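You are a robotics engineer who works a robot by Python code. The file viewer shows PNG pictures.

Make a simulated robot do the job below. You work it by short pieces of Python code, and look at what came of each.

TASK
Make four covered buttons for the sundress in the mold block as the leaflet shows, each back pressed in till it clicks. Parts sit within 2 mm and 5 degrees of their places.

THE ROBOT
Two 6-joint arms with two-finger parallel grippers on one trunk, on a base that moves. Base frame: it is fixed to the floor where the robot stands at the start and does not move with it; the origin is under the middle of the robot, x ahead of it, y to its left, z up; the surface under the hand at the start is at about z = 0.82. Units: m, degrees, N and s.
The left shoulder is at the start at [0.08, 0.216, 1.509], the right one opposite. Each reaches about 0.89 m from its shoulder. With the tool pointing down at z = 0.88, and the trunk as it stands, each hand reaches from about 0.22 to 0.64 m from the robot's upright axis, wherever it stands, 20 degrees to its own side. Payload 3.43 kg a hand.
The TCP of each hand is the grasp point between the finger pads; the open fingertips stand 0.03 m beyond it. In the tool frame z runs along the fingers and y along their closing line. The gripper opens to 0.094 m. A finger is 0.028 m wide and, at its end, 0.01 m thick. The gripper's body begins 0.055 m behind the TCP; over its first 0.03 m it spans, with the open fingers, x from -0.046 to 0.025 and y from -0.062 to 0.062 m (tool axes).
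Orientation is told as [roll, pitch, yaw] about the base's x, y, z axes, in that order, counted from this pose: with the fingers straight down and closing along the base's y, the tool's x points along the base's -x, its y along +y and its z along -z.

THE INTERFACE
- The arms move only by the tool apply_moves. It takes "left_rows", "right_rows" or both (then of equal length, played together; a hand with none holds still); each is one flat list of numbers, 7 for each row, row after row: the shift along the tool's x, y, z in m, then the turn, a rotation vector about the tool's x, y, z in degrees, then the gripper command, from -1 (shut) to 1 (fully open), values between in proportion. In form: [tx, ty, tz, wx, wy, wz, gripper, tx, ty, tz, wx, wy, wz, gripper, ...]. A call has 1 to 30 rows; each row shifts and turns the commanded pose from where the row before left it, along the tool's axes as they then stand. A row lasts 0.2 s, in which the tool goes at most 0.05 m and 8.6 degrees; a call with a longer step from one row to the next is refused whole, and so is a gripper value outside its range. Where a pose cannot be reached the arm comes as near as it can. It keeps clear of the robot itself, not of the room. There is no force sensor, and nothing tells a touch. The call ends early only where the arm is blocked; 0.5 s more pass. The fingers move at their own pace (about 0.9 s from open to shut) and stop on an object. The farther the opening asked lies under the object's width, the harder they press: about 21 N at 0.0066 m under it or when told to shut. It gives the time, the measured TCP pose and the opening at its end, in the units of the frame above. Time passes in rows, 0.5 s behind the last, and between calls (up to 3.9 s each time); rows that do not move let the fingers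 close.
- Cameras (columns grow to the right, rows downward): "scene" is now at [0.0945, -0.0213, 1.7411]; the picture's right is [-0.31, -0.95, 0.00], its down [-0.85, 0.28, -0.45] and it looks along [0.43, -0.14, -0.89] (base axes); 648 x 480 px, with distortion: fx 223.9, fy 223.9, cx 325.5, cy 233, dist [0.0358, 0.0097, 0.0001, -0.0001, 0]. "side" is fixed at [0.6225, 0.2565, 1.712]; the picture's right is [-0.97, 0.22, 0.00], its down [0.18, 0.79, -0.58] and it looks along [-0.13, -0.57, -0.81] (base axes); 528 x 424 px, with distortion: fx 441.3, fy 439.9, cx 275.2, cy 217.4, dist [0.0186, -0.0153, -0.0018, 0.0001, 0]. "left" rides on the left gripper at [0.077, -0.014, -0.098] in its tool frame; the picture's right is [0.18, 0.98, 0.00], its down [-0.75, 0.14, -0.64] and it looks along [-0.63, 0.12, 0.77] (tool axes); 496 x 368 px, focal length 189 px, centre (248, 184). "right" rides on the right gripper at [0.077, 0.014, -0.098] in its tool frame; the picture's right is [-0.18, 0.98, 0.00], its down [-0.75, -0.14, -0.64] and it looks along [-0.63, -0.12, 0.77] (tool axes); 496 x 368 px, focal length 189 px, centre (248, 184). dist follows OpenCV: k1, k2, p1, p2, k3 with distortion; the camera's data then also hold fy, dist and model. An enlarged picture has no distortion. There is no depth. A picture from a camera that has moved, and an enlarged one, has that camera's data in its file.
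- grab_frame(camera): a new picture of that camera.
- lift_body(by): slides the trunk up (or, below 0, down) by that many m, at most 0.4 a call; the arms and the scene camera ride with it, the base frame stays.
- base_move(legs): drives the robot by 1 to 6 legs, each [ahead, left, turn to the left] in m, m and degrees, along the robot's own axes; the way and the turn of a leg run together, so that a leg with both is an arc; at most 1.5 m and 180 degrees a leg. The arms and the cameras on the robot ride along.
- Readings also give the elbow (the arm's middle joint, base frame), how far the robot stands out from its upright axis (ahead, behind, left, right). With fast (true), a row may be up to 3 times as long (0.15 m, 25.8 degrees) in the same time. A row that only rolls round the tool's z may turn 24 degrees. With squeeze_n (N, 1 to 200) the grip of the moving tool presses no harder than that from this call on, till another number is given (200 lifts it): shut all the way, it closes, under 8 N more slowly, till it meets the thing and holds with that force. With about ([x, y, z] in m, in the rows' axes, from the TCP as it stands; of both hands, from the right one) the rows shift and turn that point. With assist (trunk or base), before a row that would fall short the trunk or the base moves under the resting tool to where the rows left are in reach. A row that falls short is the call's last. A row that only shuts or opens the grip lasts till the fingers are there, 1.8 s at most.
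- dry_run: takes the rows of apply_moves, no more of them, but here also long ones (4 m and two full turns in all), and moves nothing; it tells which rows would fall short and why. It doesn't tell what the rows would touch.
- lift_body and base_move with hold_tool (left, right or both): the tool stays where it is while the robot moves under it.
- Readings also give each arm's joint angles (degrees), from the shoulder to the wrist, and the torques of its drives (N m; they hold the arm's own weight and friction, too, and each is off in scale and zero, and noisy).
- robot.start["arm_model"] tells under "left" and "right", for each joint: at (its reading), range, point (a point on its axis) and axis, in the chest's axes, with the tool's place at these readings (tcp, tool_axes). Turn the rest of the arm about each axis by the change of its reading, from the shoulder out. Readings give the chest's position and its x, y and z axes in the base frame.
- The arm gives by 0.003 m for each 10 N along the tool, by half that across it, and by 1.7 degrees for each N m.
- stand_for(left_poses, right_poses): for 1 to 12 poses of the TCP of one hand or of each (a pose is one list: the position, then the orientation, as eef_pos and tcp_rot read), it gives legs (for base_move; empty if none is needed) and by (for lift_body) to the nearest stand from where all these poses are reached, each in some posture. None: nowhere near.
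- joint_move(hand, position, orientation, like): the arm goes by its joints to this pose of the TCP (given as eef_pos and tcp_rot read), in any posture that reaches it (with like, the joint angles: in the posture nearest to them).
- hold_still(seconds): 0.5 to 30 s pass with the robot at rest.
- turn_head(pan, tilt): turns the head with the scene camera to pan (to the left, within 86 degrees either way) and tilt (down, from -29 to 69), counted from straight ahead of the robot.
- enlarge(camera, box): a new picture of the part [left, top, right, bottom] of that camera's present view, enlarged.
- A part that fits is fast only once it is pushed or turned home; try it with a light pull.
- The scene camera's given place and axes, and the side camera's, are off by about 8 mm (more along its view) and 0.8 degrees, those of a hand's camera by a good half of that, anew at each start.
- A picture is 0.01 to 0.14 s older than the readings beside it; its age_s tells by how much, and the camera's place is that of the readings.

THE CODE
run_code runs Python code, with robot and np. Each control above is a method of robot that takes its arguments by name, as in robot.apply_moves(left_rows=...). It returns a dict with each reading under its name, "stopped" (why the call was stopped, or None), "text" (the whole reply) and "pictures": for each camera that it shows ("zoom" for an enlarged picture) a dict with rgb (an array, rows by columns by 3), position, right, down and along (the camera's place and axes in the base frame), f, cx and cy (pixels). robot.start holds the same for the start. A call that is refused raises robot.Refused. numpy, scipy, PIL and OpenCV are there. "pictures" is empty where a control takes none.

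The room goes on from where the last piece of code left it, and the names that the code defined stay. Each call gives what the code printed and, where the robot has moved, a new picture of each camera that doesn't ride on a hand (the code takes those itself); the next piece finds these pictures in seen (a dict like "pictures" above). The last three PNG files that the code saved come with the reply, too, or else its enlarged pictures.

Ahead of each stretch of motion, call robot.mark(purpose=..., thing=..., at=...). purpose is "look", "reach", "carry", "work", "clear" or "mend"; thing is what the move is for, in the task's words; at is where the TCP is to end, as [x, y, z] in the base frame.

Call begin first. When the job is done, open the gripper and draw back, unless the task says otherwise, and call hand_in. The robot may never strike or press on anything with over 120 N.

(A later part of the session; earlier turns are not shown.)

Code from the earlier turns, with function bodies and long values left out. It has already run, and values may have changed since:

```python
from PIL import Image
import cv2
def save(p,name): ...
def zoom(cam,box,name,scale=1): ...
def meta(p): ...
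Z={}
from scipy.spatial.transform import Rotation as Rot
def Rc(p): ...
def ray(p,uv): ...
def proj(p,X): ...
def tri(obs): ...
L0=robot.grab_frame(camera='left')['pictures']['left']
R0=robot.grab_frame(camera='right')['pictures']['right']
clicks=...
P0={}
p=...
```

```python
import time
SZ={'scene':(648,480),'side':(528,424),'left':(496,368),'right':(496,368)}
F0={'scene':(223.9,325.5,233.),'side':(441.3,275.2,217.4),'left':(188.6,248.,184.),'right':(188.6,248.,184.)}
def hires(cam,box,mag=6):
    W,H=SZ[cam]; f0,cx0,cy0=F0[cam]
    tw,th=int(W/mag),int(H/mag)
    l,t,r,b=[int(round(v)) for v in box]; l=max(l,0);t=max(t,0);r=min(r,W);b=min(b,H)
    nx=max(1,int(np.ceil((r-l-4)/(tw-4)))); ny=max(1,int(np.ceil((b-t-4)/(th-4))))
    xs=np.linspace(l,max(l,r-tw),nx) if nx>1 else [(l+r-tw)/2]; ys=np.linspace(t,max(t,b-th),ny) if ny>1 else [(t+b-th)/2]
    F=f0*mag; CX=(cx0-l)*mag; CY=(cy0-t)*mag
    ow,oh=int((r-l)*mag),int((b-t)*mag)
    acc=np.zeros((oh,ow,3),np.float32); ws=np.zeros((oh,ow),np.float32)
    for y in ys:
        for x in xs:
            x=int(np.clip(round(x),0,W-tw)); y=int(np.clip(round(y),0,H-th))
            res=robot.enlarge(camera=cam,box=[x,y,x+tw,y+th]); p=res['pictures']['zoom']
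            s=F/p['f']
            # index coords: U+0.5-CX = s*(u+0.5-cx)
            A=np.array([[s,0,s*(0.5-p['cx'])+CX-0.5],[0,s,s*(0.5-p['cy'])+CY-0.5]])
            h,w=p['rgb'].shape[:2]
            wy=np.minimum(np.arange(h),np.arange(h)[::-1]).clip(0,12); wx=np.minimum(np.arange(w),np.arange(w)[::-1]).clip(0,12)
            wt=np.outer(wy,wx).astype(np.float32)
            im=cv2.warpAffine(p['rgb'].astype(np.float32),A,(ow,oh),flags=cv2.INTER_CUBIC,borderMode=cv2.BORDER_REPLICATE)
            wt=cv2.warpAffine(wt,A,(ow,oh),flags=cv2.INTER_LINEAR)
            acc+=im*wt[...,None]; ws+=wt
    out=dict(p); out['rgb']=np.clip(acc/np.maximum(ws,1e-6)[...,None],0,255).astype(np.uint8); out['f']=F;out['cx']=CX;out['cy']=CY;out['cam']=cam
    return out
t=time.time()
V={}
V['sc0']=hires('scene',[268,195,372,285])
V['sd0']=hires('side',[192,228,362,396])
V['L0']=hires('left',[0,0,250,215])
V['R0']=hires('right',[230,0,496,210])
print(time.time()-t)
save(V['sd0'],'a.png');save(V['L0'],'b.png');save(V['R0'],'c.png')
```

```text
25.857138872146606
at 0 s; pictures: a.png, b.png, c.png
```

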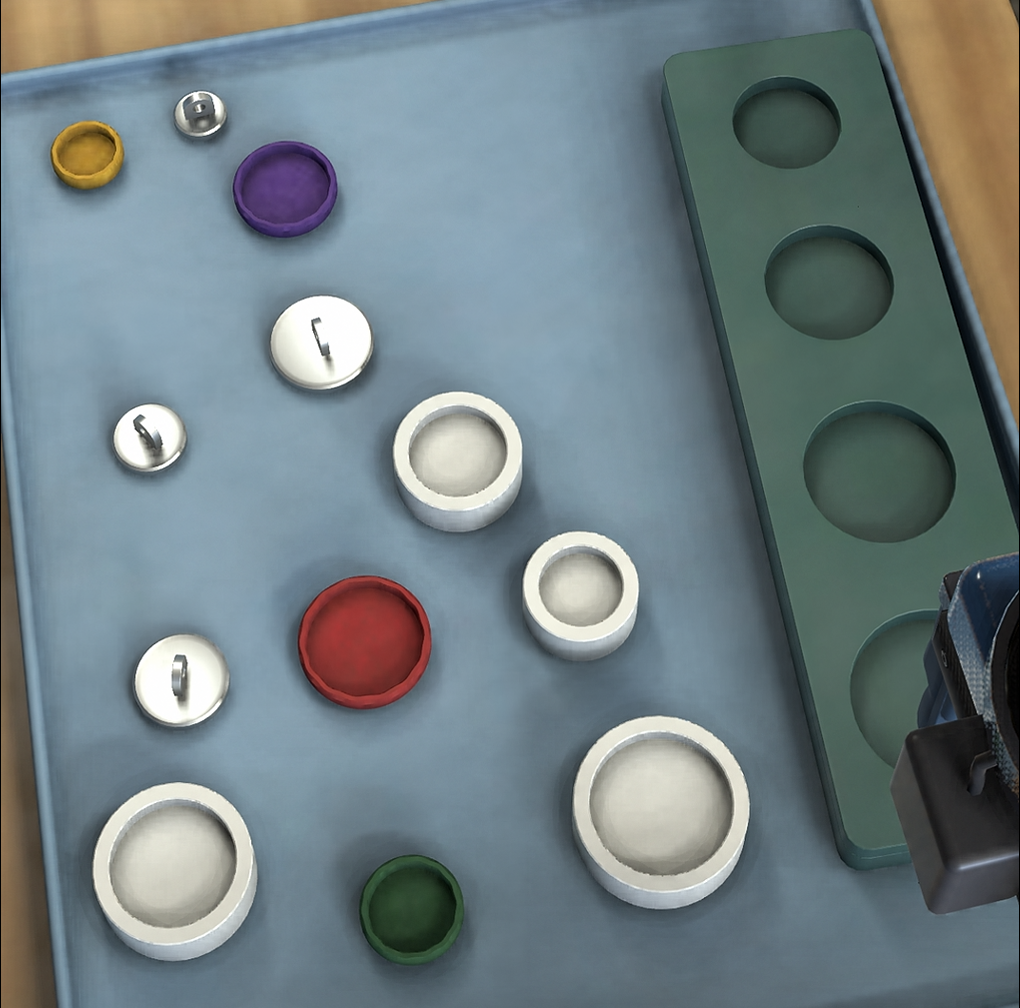

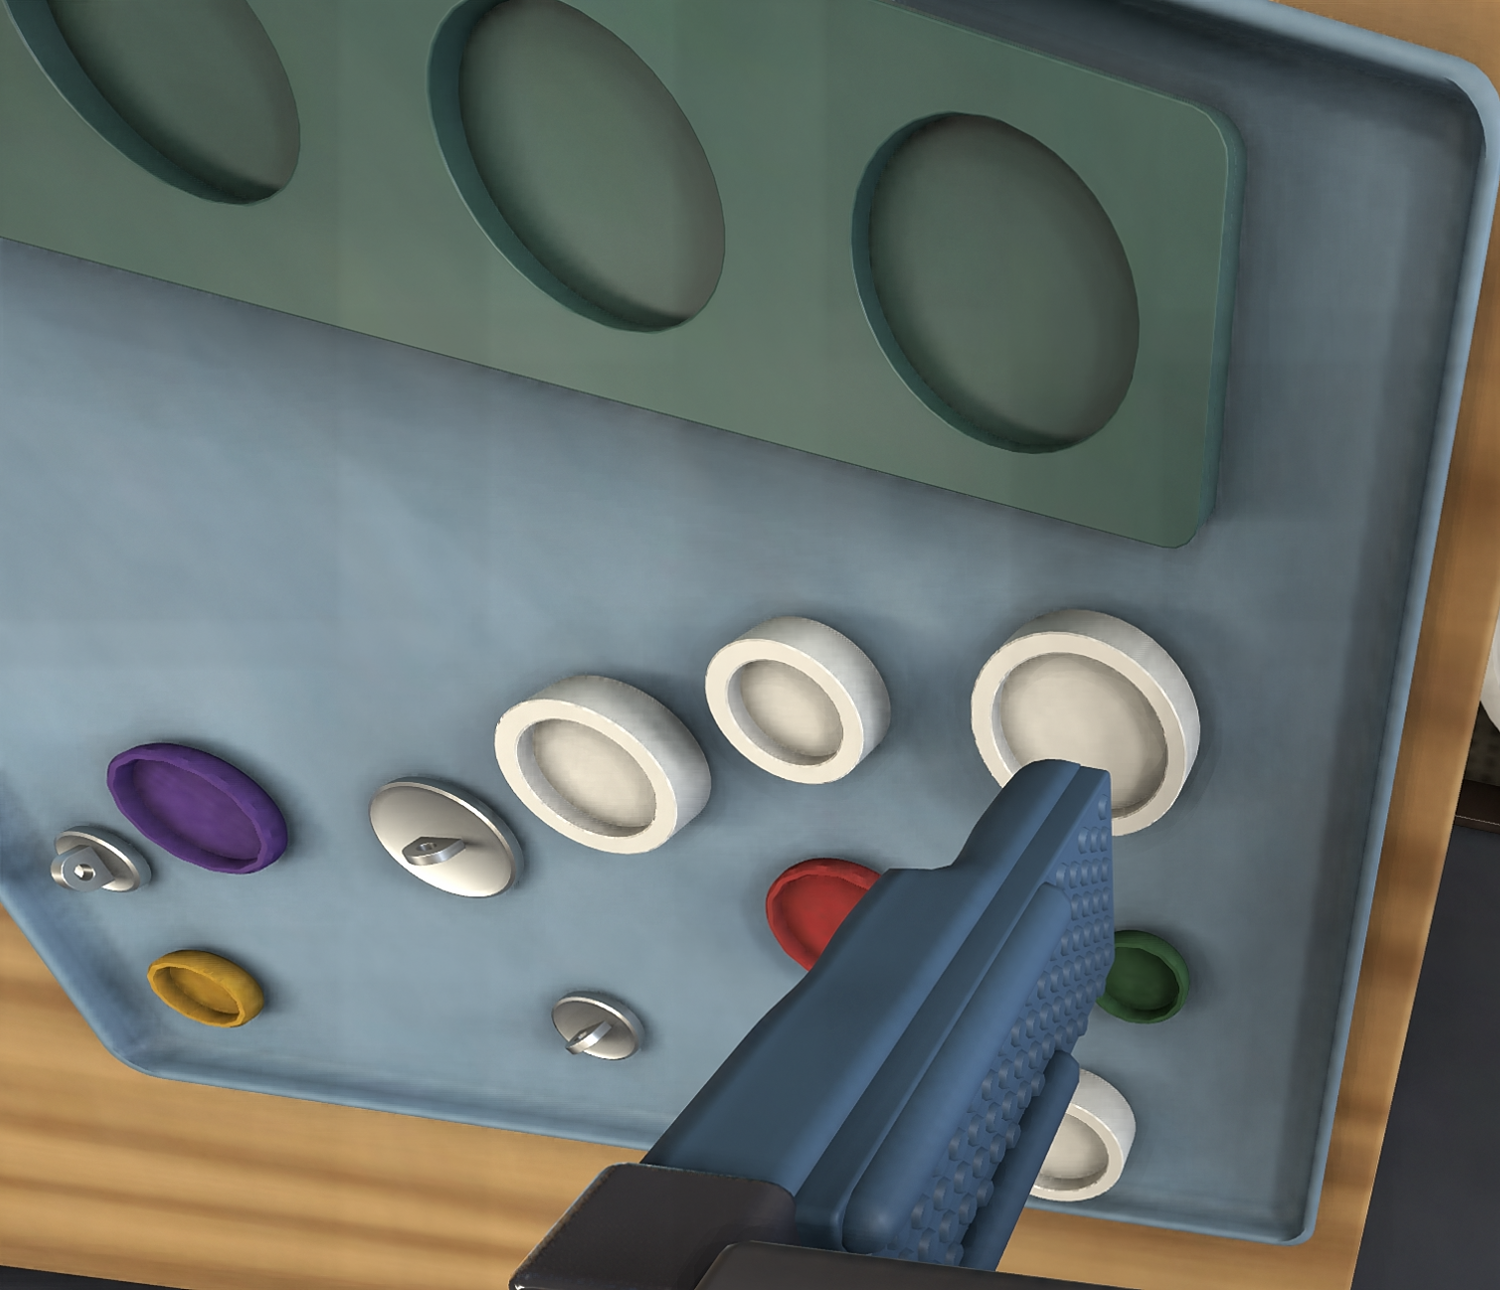

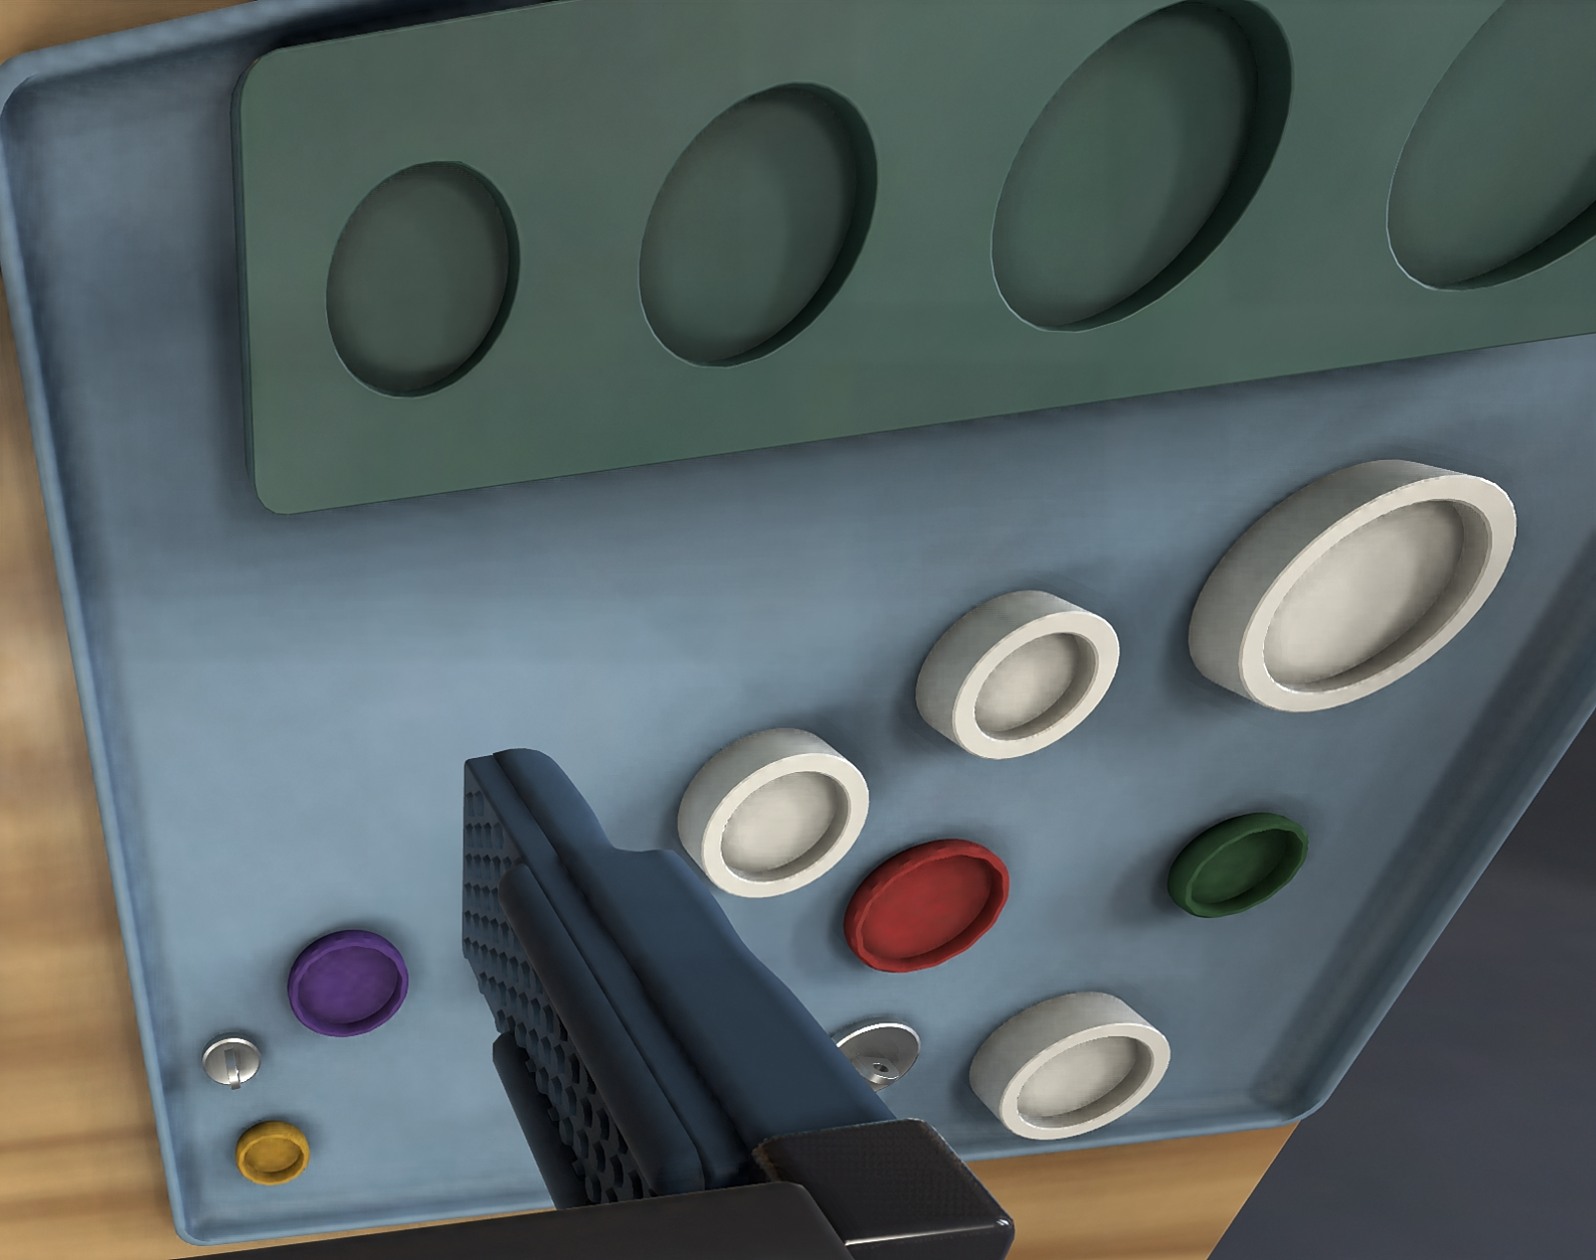

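```python
V['Lf0']=hires('left',[100,110,400,250]); V['Rf0']=hires('right',[100,110,400,250])
save(V['Lf0'],'a.png');save(V['Rf0'],'b.png')
r=robot.grab_frame(camera='left'); print({k:v for k,v in r.items() if k!='pictures'})
print({k:v for k,v in robot.start.items() if k not in('pictures','arm_model','text')})
print([x for x in dir(robot) if not x.startswith('_')])
```

```text
{'stopped': None, 'text': 'taken', 'taken': ''}
{'stopped': None, 'time_s': 0.0, 'left_eef_pos': [0.4495, 0.1017, 1.0492], 'left_tcp_rot': [0.0, 0.0, 0.0], 'left_gripper_width': 0.0939, 'left_joint angles': [-17.2, 7.4, 0.0, 107.6, 0.0, -115.0, 17.2], 'left_joint torques': [0.04, 10.9, 0.52, 6.8, 0.06, 0.03, -0.21], 'left_elbow': [0.1593, 0.1935, 1.1539], 'right_eef_pos': [0.4477, -0.3181, 1.0485], 'right_tcp_rot': [0.0, -0.1, 0.0], 'right_gripper_width': 0.0941, 'right_joint angles': [15.6, 6.4, 0.0, 108.9, 0.0, -115.2, -15.6], 'right_joint torques': [-0.67, 13.65, 0.04, 9.19, 0.09, -0.06, 0.02], 'right_elbow': [0.1546, -0.2347, 1.1522], 'trunk travel left (down, up)': [-0.84, 0.0], 'robot x, y, heading': [0.0001, -0.003, 0.0], 'stands out': [0.499, 0.332, 0.304, 0.38], 'chest position': [0.0001, 0.0003, 1.5092], 'chest axes': [[1.0, 0.0, -0.0002], [0.0, 1.0, 0.0], [0.0002, 0.0, 1.0]], 'head pan, tilt': [-18.3, 63.2]}
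['Refused', 'start']
at 0 s; pictures: a.png, b.png
```

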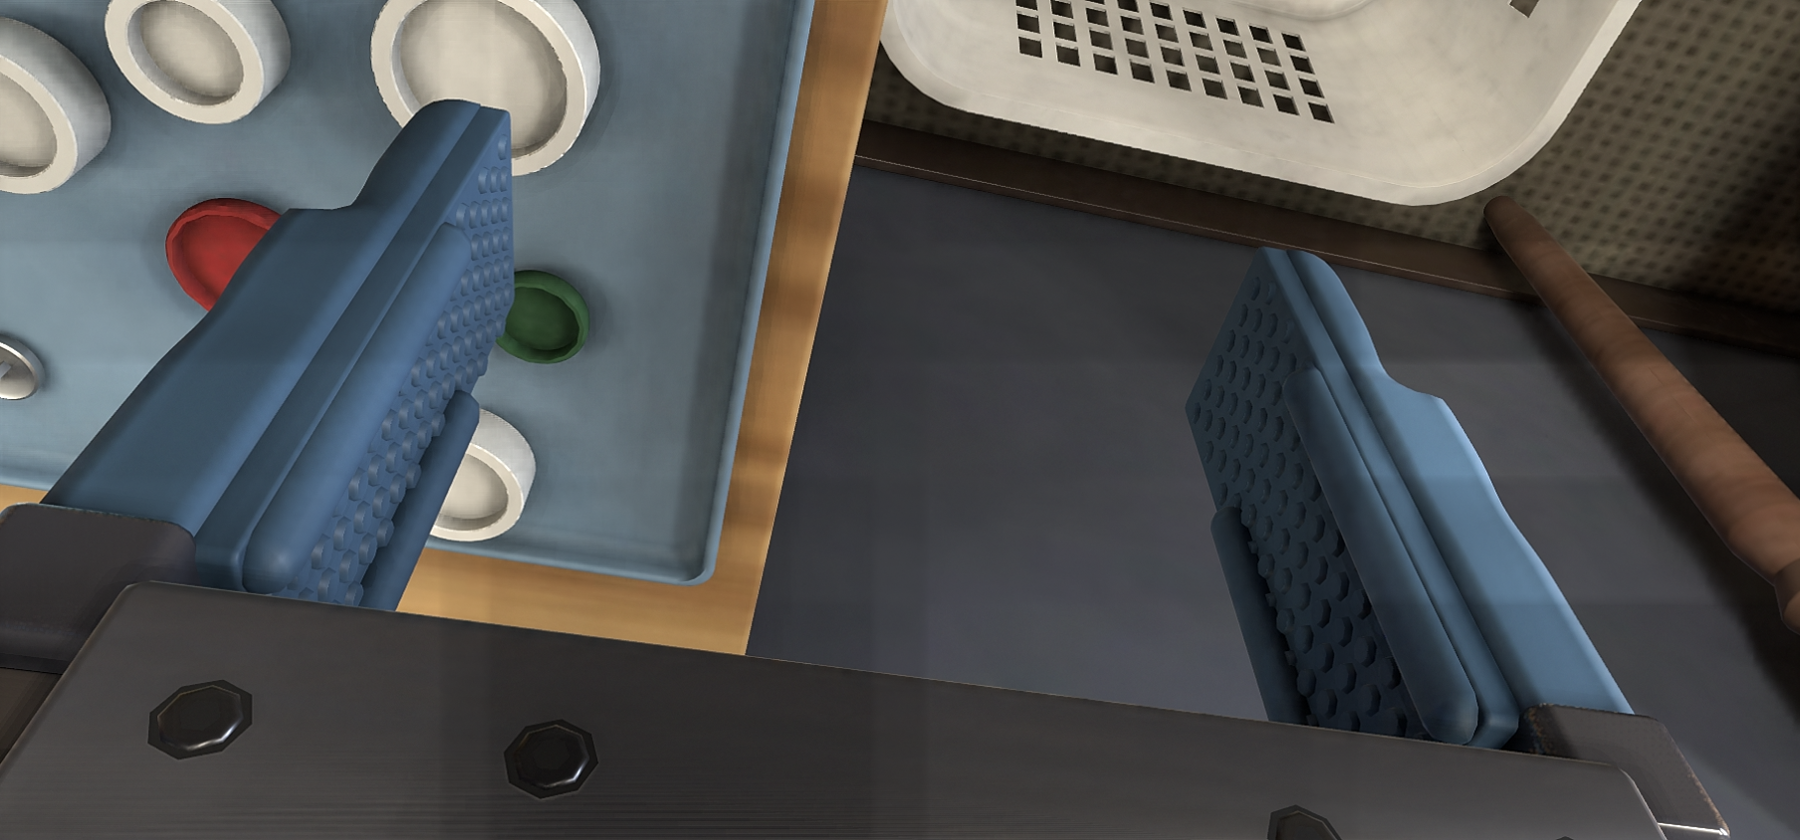

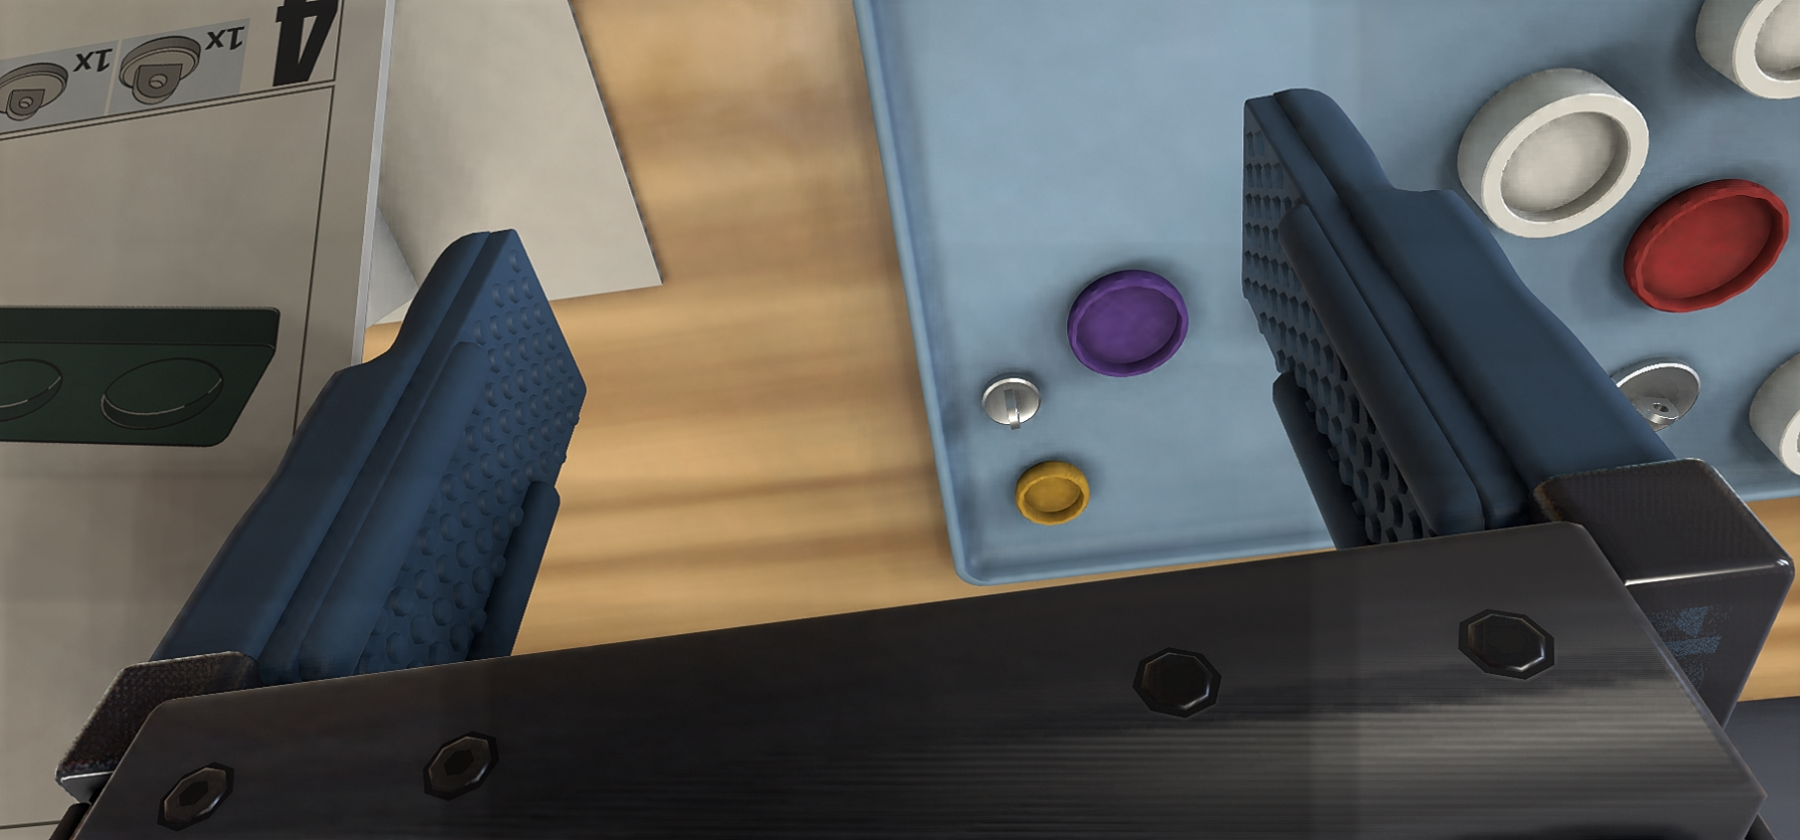

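```python
D0=np.diag([-1.,1,-1])
def Rtool(rpy): return Rot.from_euler('xyz',rpy,degrees=True).as_matrix()@D0
S=dict(robot.start)
def pose(h,s=None):
    s=s or S
    return np.array(s[h+'_eef_pos']),Rtool(s[h+'_tcp_rot'])
for h,k,pts in [('left','Lf0',[(-1,510,110),(-1,514,298),(1,1259,247),(1,1185,405)]),('right','Rf0',[(-1,514,230),(-1,586,390),(1,1245,99),(1,1243,293)])]:
    t,R=pose(h);p=V[k]
    c=R.T@(p['position']-t); print(h,'cam in tool',c, (R.T@Rc(p)).T)
    for s,u,v in pts:
        d=R.T@ray(p,(u,v)); lam=(s*0.047-c[1])/d[1]; print(s,c+lam*d, ' at z=.03:',c+d*(0.03-c[2])/d[2])
```

```text
left cam in tool [ 0.0773 -0.016  -0.0977] [[ 0.1846  0.9828  0.0013]
 [-0.7527  0.1422 -0.6428]
 [-0.632   0.1177  0.766 ]]
-1 [ 0.0194 -0.047   0.0196]  at z=.03: [ 0.0143 -0.0498  0.03  ]
-1 [-0.0046 -0.047   0.019 ]  at z=.03: [-0.0124 -0.0499  0.03  ]
1 [0.0105 0.047  0.0356]  at z=.03: [0.0133 0.0444 0.03  ]
1 [-0.0174  0.047   0.0363]  at z=.03: [-0.013   0.0441  0.03  ]
right cam in tool [ 0.0774  0.0127 -0.0979] [[-0.1832  0.9831  0.0011]
 [-0.7534 -0.1397 -0.6425]
 [-0.6315 -0.1186  0.7663]]
-1 [ 0.0161 -0.047   0.0291]  at z=.03: [ 0.0157 -0.0474  0.03  ]
-1 [-0.0098 -0.047   0.0291]  at z=.03: [-0.0104 -0.0474  0.03  ]
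1 [0.0101 0.047  0.0431]  at z=.03: [0.0163 0.0438 0.03  ]
1 [-0.0194  0.047   0.0423]  at z=.03: [-0.0109  0.044   0.03  ]
at 0 s; pictures: none, as the robot has not moved
```

```python
lib=r'''
class BA:
    def __init__(s): s.val={};s.mean={};s.sig={};s.terms={}
    def add(s,n,v,sig=1.0,mean=None):
        v=np.atleast_1d(np.array(v,float)); s.val[n]=v.copy(); s.mean[n]=v.copy() if mean is None else np.atleast_1d(np.array(mean,float)); s.sig[n]=np.broadcast_to(np.array(sig,float),v.shape).copy()
    def solve(s,free=None,keys=None,iters=8,verbose=False):
        keys=list(s.terms) if keys is None else keys
        used=set(); [used.update(s.terms[k][0]) for k in keys]
        names=[n for n in s.val if n in used and (free is None or n in free)]
        idx={};o=0
        for n in names: idx[n]=np.arange(o,o+len(s.val[n])); o+=len(s.val[n])
        for it in range(iters):
            H=np.zeros((o,o));g=np.zeros(o);cost=0
            for n in names:
                H[idx[n],idx[n]]+=1/s.sig[n]**2; g[idx[n]]+=(s.val[n]-s.mean[n])/s.sig[n]**2
            for k in keys:
                deps,fn,sg,rob=s.terms[k]
                dn=[n for n in dict.fromkeys(deps) if n in idx]
                if not dn: continue
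                r0=fn(s.val); cols=[];ii=[]
                for n in dn:
                    for j in range(len(s.val[n])):
                        s.val[n][j]+=1e-6; cols.append((fn(s.val)-r0)/1e-6); s.val[n][j]-=1e-6; ii.append(idx[n][j])
                J=np.array(cols).T; w=1/(1+(r0/rob)**2)/sg**2
                H[np.ix_(ii,ii)]+=J.T@(J*w[:,None]); g[ii]+=J.T@(w*r0); cost+=(w*r0*r0).sum()
            d=-np.linalg.solve(H,g)
            for n in names: s.val[n]+=d[idx[n]]
            if verbose: print(it,cost,np.abs(d).max())
            if np.abs(d).max()<2e-6: break
        C=np.linalg.inv(H); s.sd={n:np.sqrt(np.diag(C)[idx[n]]) for n in names}; s.C=C; s.idx=idx
def rv(w): return cv2.Rodrigues(np.asarray(w,float).reshape(3,1))[0]
def campose(p,val):
    d=val['c_'+p['cam']]; R=p['R']; t=p['position']
    t=t+R@d[:3]; R=R@rv(d[3:])
    if p.get('dv'):
        e=val[p['dv']]; Q=rv(e[3:]); t=p['piv']+Q@(t-p['piv'])+e[:3]; R=Q@R
    return t,R
def vdeps(p): return ['c_'+p['cam']]+([p['dv']] if p.get('dv') else [])
def projv(p,X,val=None):
    t,R=campose(p,val or B.val); q=(np.asarray(X,float)-t)@R
    return np.stack([p['cx']+p['f']*q[...,0]/q[...,2],p['cy']+p['f']*q[...,1]/q[...,2]],-1)
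def raysv(p,uv,val=None):
    t,R=campose(p,val or B.val); uv=np.asarray(uv,float)
    d=np.stack([(uv[...,0]-p['cx'])/p['f'],(uv[...,1]-p['cy'])/p['f'],np.ones(uv.shape[:-1])],-1)@R.T
    return t,d
def onz(p,uv,z,val=None):
    t,d=raysv(p,uv,val); return t+d*((z-t[2])/d[...,2])[...,None]
def toolpose(p,val=None):
    val=val or B.val; t,R=p['tool']
    if p.get('dv'):
        e=val[p['dv']]; t=t+e[:3]; R=rv(e[3:])@R
    return t,R
def prep(p,cam=None,hand=None,dv=None,s=None):
    if cam: p['cam']=cam
    p['R']=Rc(p); p['position']=np.array(p['position'],float)
    if p['cam'] in('left','right'):
        p['tool']=pose(p['cam'],s); p['piv']=p['tool'][0]; p['w']=(s or S)[p['cam']+'_gripper_width']
    else: p['piv']=np.array([0.5,-0.13,0.83])
    p['dv']=dv
    if dv and dv not in B.val: B.add(dv,np.zeros(6),[0.0005]*3+[0.0015]*3)
    return p
def smooth(p):
    if 'sm' not in p: p['sm']=cv2.GaussianBlur(np.sqrt(p['rgb'].astype(np.float32)*128),(0,0),0.9)
    return p['sm']
def samp(p,uv):
    m=uv.astype(np.float32)-0.5
    return cv2.remap(smooth(p),m[...,0],m[...,1],cv2.INTER_CUBIC,borderMode=cv2.BORDER_REPLICATE)
def edge_search(p,uv,nrm,win,thr=2.0,pol=0):
    ss=np.arange(-win,win+0.01,0.5)
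    P=uv[:,None,:]+ss[None,:,None]*nrm[:,None,:]
    tg=np.stack([-nrm[:,1],nrm[:,0]],-1)[:,None,:]
    I=(samp(p,P)+samp(p,P+tg*1.2)+samp(p,P-tg*1.2))/3
    G=np.gradient(I,0.5,axis=1); g=np.linalg.norm(G,axis=2)/np.sqrt(3)
    if pol: g=g*(np.sign(G.sum(2))==pol)
    gw=g*np.exp(-0.5*(ss/(0.8*win))**2)
    j=gw.argmax(1); ok=(j>0)&(j<len(ss)-1); j=j.clip(1,len(ss)-2); ar=np.arange(len(j))
    a,b,c=g[ar,j-1],g[ar,j],g[ar,j+1]; off=np.clip(0.5*(a-c)/np.minimum(a-2*b+c,-1e-6),-1,1)
    s=ss[j]+0.5*off; h,w=p['rgb'].shape[:2]
    out=uv+s[:,None]*nrm
    ok&=(b>thr)&(uv[:,0]>win+2)&(uv[:,0]<w-win-2)&(uv[:,1]>win+2)&(uv[:,1]<h-win-2)
    if p.get('mask') is not None:
        ok&=~p['mask'][out[:,1].astype(int).clip(0,h-1),out[:,0].astype(int).clip(0,w-1)]
    return out,ok
def circ_pts(c,r,th): return np.stack([c[0]+r*np.cos(th),c[1]+r*np.sin(th),np.full(len(th),c[2])],-1)
def circ_obs(p,c,r,win,arc='all',n=72,half=70,pol=0,thr=2.0):
    t,_=campose(p,B.val); a0=np.arctan2(t[1]-c[1],t[0]-c[0])
    if arc=='all': th=np.linspace(0,2*np.pi,n,endpoint=False)
    else: th=a0+(0 if arc=='near' else np.pi)+np.radians(np.linspace(-half,half,int(n*half/180)))
    uv=projv(p,circ_pts(c,r,th)); tg=projv(p,circ_pts(c,r,th+1e-3))-uv; tg/=np.linalg.norm(tg,axis=1)[:,None]
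    dr=(projv(p,circ_pts(c,r+1e-4,th))-uv)/1e-4
    nrm=np.stack([tg[:,1],-tg[:,0]],-1); sc=(nrm*dr).sum(1); nrm*=np.sign(sc)[:,None]; sc=np.abs(sc)
    e,ok=edge_search(p,uv,nrm,win,pol=pol,thr=thr)
    return e[ok],sc[ok]
def add_circ(vk,name,xy,zs,r,win,arc='all',sg=1.5,rob=1.0,**kw):
    # xy: param name, zs: list of (sign,param) summed, r: param
    p=V[vk]
    zf=lambda val: sum(sn*val[n][0] for sn,n in zs)
    c=np.r_[B.val[xy],zf(B.val)]
    e,sc=circ_obs(p,c,B.val[r][0],win,arc,**kw)
    if len(e)<6: B.terms.pop((vk,name),None); return
    def fn(val):
        X=onz(p,e,zf(val),val); return (np.linalg.norm(X[:,:2]-val[xy],axis=1)-val[r][0])*sc
    B.terms[(vk,name)]=(vdeps(p)+[xy,r]+[n for _,n in zs],fn,sg,rob); EO[(vk,name)]=(e,xy,zf,r)
def draw(vk,name,box=None,scale=1,extra=None):
    p=V[vk]; im=p['rgb'].copy()
    if scale!=1: im=cv2.resize(im,None,fx=scale,fy=scale,interpolation=cv2.INTER_CUBIC)
    for (k,n),(e,xy,zf,r) in EO.items():
        if k!=vk or (k,n) not in B.terms: continue
        res=B.terms[(k,n)][1](B.val)
        for q,rr in zip(e,res): cv2.circle(im,(int((q[0]*scale-0.5)*16),int((q[1]*scale-0.5)*16)),20,(0,255,0) if abs(rr)<1 else (255,0,0),-1,cv2.LINE_AA,4)
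    for X in (extra or []):
        q=projv(p,X)*scale-0.5; cv2.polylines(im,[(q*16).astype(np.int32)],False,(255,0,255),1,cv2.LINE_AA,4)
    if box is not None: l,t,r,b=[int(v*scale) for v in box]; im=im[max(t,0):b,max(l,0):r]
    Image.fromarray(im).save(name)
def polymask(p,polys):
    m=np.zeros(p['rgb'].shape[:2],np.uint8)
    for q in polys: cv2.fillPoly(m,[np.array(q,np.int32)],1)
    p['mask']=cv2.dilate(m,np.ones((9,9),np.uint8))>0
'''
exec(lib)
B=BA();EO={}
for c in ['scene','side']: B.add('c_'+c,np.zeros(6),[0.005,0.005,0.008]+[0.009]*3)
for c in ['left','right']: B.add('c_'+c,np.zeros(6),[0.003]*3+[0.005]*3)
for k in ['sc0','sd0']: prep(V[k])
for k in ['L0','Lf0']: prep(V[k],dv='dL0')
for k in ['R0','Rf0']: prep(V[k],dv='dR0')
for k,c in [('sc0','scene'),('sd0','side'),('sd1','side'),('L0','left'),('R0','right')]: prep(Z[k],cam=c,dv={'L0':'dL0','R0':'dR0'}.get(k))
B.add('z0',0.822,0.02);B.add('hM',0.018,0.01);B.add('hS',0.009,0.01);B.add('hB',0.005,0.01);B.add('hP',0.02,0.01)
for n in P0: B.add(n,P0[n][:2],0.05)
for k,v in clicks.items():
    for n,uv in v.items():
        B.terms[('click',k,n)]=(vdeps(Z[k])+[n,'z0','h'+n[0]],(lambda val,k=k,n=n,uv=uv: projv(Z[k],np.r_[val[n],val['z0']+val['h'+n[0]]],val)-np.array(uv)/2),1.0,3.0)
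B.add('tip',[0.0135,0.0,0.03],[0.001,0.0007,0.0007])
def add_tips(vk,pts,sg=1.5):
    p=V[vk]; pts=np.array(pts,float)
    def fn(val):
        t,R=toolpose(p,val); tp=val['tip']
        X=np.stack([pts[:,1]*tp[0],pts[:,0]*(p['w']/2+tp[1]),np.full(len(pts),tp[2])],-1)
        return (projv(p,t+X@R.T,val)-pts[:,2:]).ravel()
    B.terms[(vk,'tips')]=(vdeps(p)+['tip'],fn,sg,5.)
add_tips('Lf0',[(-1,1,510,110),(-1,-1,514,298),(1,1,1259,247),(1,-1,1185,405)])
add_tips('Rf0',[(-1,1,514,230),(-1,-1,586,390),(1,1,1245,99),(1,-1,1243,293)])
B.solve(iters=15,verbose=False)
for n in B.val: print(n,B.val[n],B.sd[n])
print(B.terms[('Lf0','tips')][1](B.val),B.terms[('Rf0','tips')][1](B.val))
```

```text
c_scene [-0.0002 -0.0019  0.0091  0.0019 -0.0025  0.0043] [0.0038 0.004  0.0035 0.004  0.0039 0.0031]
c_side [-0.0006  0.0005 -0.0027  0.0014 -0.0064 -0.0019] [0.0041 0.0041 0.0036 0.0042 0.0042 0.004 ]
c_left [ 0.0024  0.0002  0.0011 -0.0028  0.0032 -0.0063] [0.0006 0.0007 0.0015 0.0039 0.0034 0.0019]
c_right [ 0.0021  0.0027 -0.0024  0.0016  0.0003  0.0016] [0.0007 0.0007 0.0015 0.0038 0.0039 0.0021]
dL0 [ 0.0001  0.     -0.      0.0001 -0.0001  0.0001] [0.0005 0.0005 0.0005 0.0015 0.0015 0.0014]
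dR0 [-0.0001 -0.      0.      0.0001  0.      0.0001] [0.0005 0.0005 0.0005 0.0015 0.0015 0.0014]
z0 [0.8244] [0.0054]
hM [0.0176] [0.0049]
hS [0.0085] [0.0049]
hB [0.0043] [0.0049]
hP [0.0222] [0.005]
M1 [0.515  0.0001] [0.0016 0.0011]
M2 [ 0.6743 -0.016 ] [0.0021 0.0013]
M3 [ 0.5538 -0.1373] [0.0017 0.001 ]
M4 [ 0.5233 -0.078 ] [0.0016 0.001 ]
S1 [ 0.5991 -0.0799] [0.0018 0.0011]
S2 [ 0.5948 -0.2633] [0.0019 0.0013]
S3 [0.6014 0.0119] [0.0018 0.0012]
S4 [ 0.667  -0.2956] [0.0022 0.0015]
B1 [ 0.593  -0.1971] [0.0018 0.0012]
B2 [ 0.6629 -0.0811] [0.002  0.0012]
B3 [ 0.6607 -0.1729] [0.0021 0.0012]
B4 [ 0.6217 -0.3052] [0.0021 0.0015]
P1 [ 0.415  -0.0129] [0.0014 0.0011]
P2 [ 0.4105 -0.0948] [0.0013 0.001 ]
P3 [ 0.4065 -0.1706] [0.0013 0.0011]
P4 [ 0.4027 -0.2403] [0.0014 0.0011]
tip [ 0.0134 -0.0001  0.0301] [0.0002 0.0005 0.0007]
[ 0.1534 -0.127   0.2181  0.9929  0.2607 -2.3338 -0.6667  1.3311] [-0.3848 -0.3436 -0.1515  0.3183  0.7863  3.6056 -0.1871 -4.2059]
at 0 s; pictures: none, as the robot has not moved
```

```python
polymask(V['L0'],[[(1020,765),(1060,755),(1115,768),(1118,970),(1085,1060),(1000,1290),(500,1290),(610,1160),(640,1160),(885,866),(950,865)]])
polymask(V['R0'],[[(460,755),(540,745),(610,845),(680,848),(895,1115),(1020,1220),(1020,1260),(550,1260),(460,960)]])
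polymask(V['sd0'],[[(945,570),(1020,550),(1020,920),(930,915),(888,790),(915,720)]])
for i,(ro,ri,rp) in enumerate([(0.0298,0.024,0.0302),(0.0265,0.0205,0.027),(0.0233,0.0172,0.0238),(0.0203,0.0143,0.0207)],1):
    B.add(f'roM{i}',ro,0.005);B.add(f'riM{i}',ri,0.005);B.add(f'rP{i}',rp,0.005)
B.add('dP',0.008,0.01);B.add('dM',0.007,0.01)
def addM(vk,i,win,xy=None,zs=None,bot=True,cav=True):
    xy=xy or f'M{i}'; zs=zs or [(1,'z0'),(1,'hM')]
    add_circ(vk,f'M{i}o',xy,zs,f'roM{i}',win,pol=-1)
    add_circ(vk,f'M{i}i',xy,zs,f'riM{i}',win,pol=1)
    if bot: add_circ(vk,f'M{i}b',xy,zs+[(-1,'hM')],f'roM{i}',win,arc='near',half=50,pol=-1,sg=2.5)
def addP(vk,i,win,floor=False):
    add_circ(vk,f'P{i}',f'P{i}',[(1,'z0'),(1,'hP')],f'rP{i}',win,thr=1.0)
    if floor: add_circ(vk,f'P{i}f',f'P{i}',[(1,'z0'),(1,'hP'),(-1,'dP')],f'rP{i}',win,arc='far',half=40,thr=0.7,sg=3)
for win in [7,5,3,3]:
    for vk in ['sc0','sd0','L0','R0']:
        w=win*(0.7 if vk=='sc0' else 1)
        for i in range(1,5): addM(vk,i,max(w,2.5)); addP(vk,i,max(w,2.5))
    B.solve(keys=[k for k in B.terms if not(k[0]=='click' and k[2][0] in 'MP')])
for n in B.sd: print(n,B.val[n]*1000,B.sd[n]*1000)
draw('sd0','a.png');draw('L0','b.png');draw('R0','c.png')
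```

```text
c_scene [-2.9051 -1.4096  8.6119  4.106  -0.863   5.3327] [1.9879 1.8602 1.7112 1.8654 2.0199 1.3337]
c_side [-1.2061  1.5095 -5.4405  2.5431 -7.1161 -1.0823] [1.9775 1.5908 1.508  1.3947 1.7093 1.4214]
c_left [ 2.1581  0.1925  0.9567 -2.9893  4.5556 -6.9304] [0.3052 0.5126 1.4624 1.6072 1.7928 1.365 ]
c_right [ 2.2243  3.111  -2.7218  4.3679 -0.2147  1.0552] [0.2894 0.5212 1.4853 1.5428 1.6556 1.4012]
dL0 [ 0.1169 -0.0781 -0.3083 -0.0725 -0.0991  0.5172] [0.4408 0.4916 0.4176 1.3848 1.4283 1.3053]
dR0 [-0.1787  0.0351  0.3218  0.1108  0.3181  0.1319] [0.4439 0.4937 0.4183 1.3934 1.4277 1.3223]
z0 [825.1761] [1.7119]
hM [18.2463] [0.1127]
hS [8.1023] [0.6421]
hB [4.1348] [0.7462]
hP [21.5426] [0.1442]
M1 [516.7015   1.1209] [0.9953 0.4393]
M2 [676.0684 -14.9567] [1.2251 0.5152]
M3 [ 555.6729 -135.8725] [1.0387 0.3989]
M4 [524.833  -77.1996] [0.9973 0.3868]
S1 [600.7697 -79.478 ] [1.1896 0.6314]
S2 [ 596.4061 -263.3588] [1.1835 0.7416]
S3 [603.0733  12.4446] [1.1948 0.6396]
S4 [ 668.7964 -295.8189] [1.2977 0.8326]
B1 [ 594.6376 -196.9195] [1.1662 0.6919]
B2 [664.8513 -80.7303] [1.2878 0.6915]
B3 [ 662.5677 -172.7466] [1.2612 0.7039]
B4 [ 623.3919 -305.2761] [1.2356 0.8429]
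P1 [417.2431 -11.8799] [0.8881 0.4173]
P2 [412.5487 -93.9166] [0.8773 0.375 ]
P3 [ 408.1238 -169.9134] [0.8771 0.3953]
P4 [ 404.0605 -239.8833] [0.8858 0.4582]
tip [13.4203 -0.0025 30.1621] [0.1564 0.466  0.6735]
roM1 [28.9889] [0.066]
riM1 [23.5339] [0.0568]
rP1 [29.8885] [0.0698]
roM2 [25.9757] [0.0673]
riM2 [20.5382] [0.0596]
rP2 [26.8482] [0.0587]
roM3 [22.9638] [0.0564]
riM3 [17.5141] [0.048]
rP3 [23.8395] [0.0556]
roM4 [19.9695] [0.0501]
riM4 [14.5181] [0.0421]
rP4 [20.8346] [0.054]
at 0 s; pictures: a.png, b.png, c.png
```

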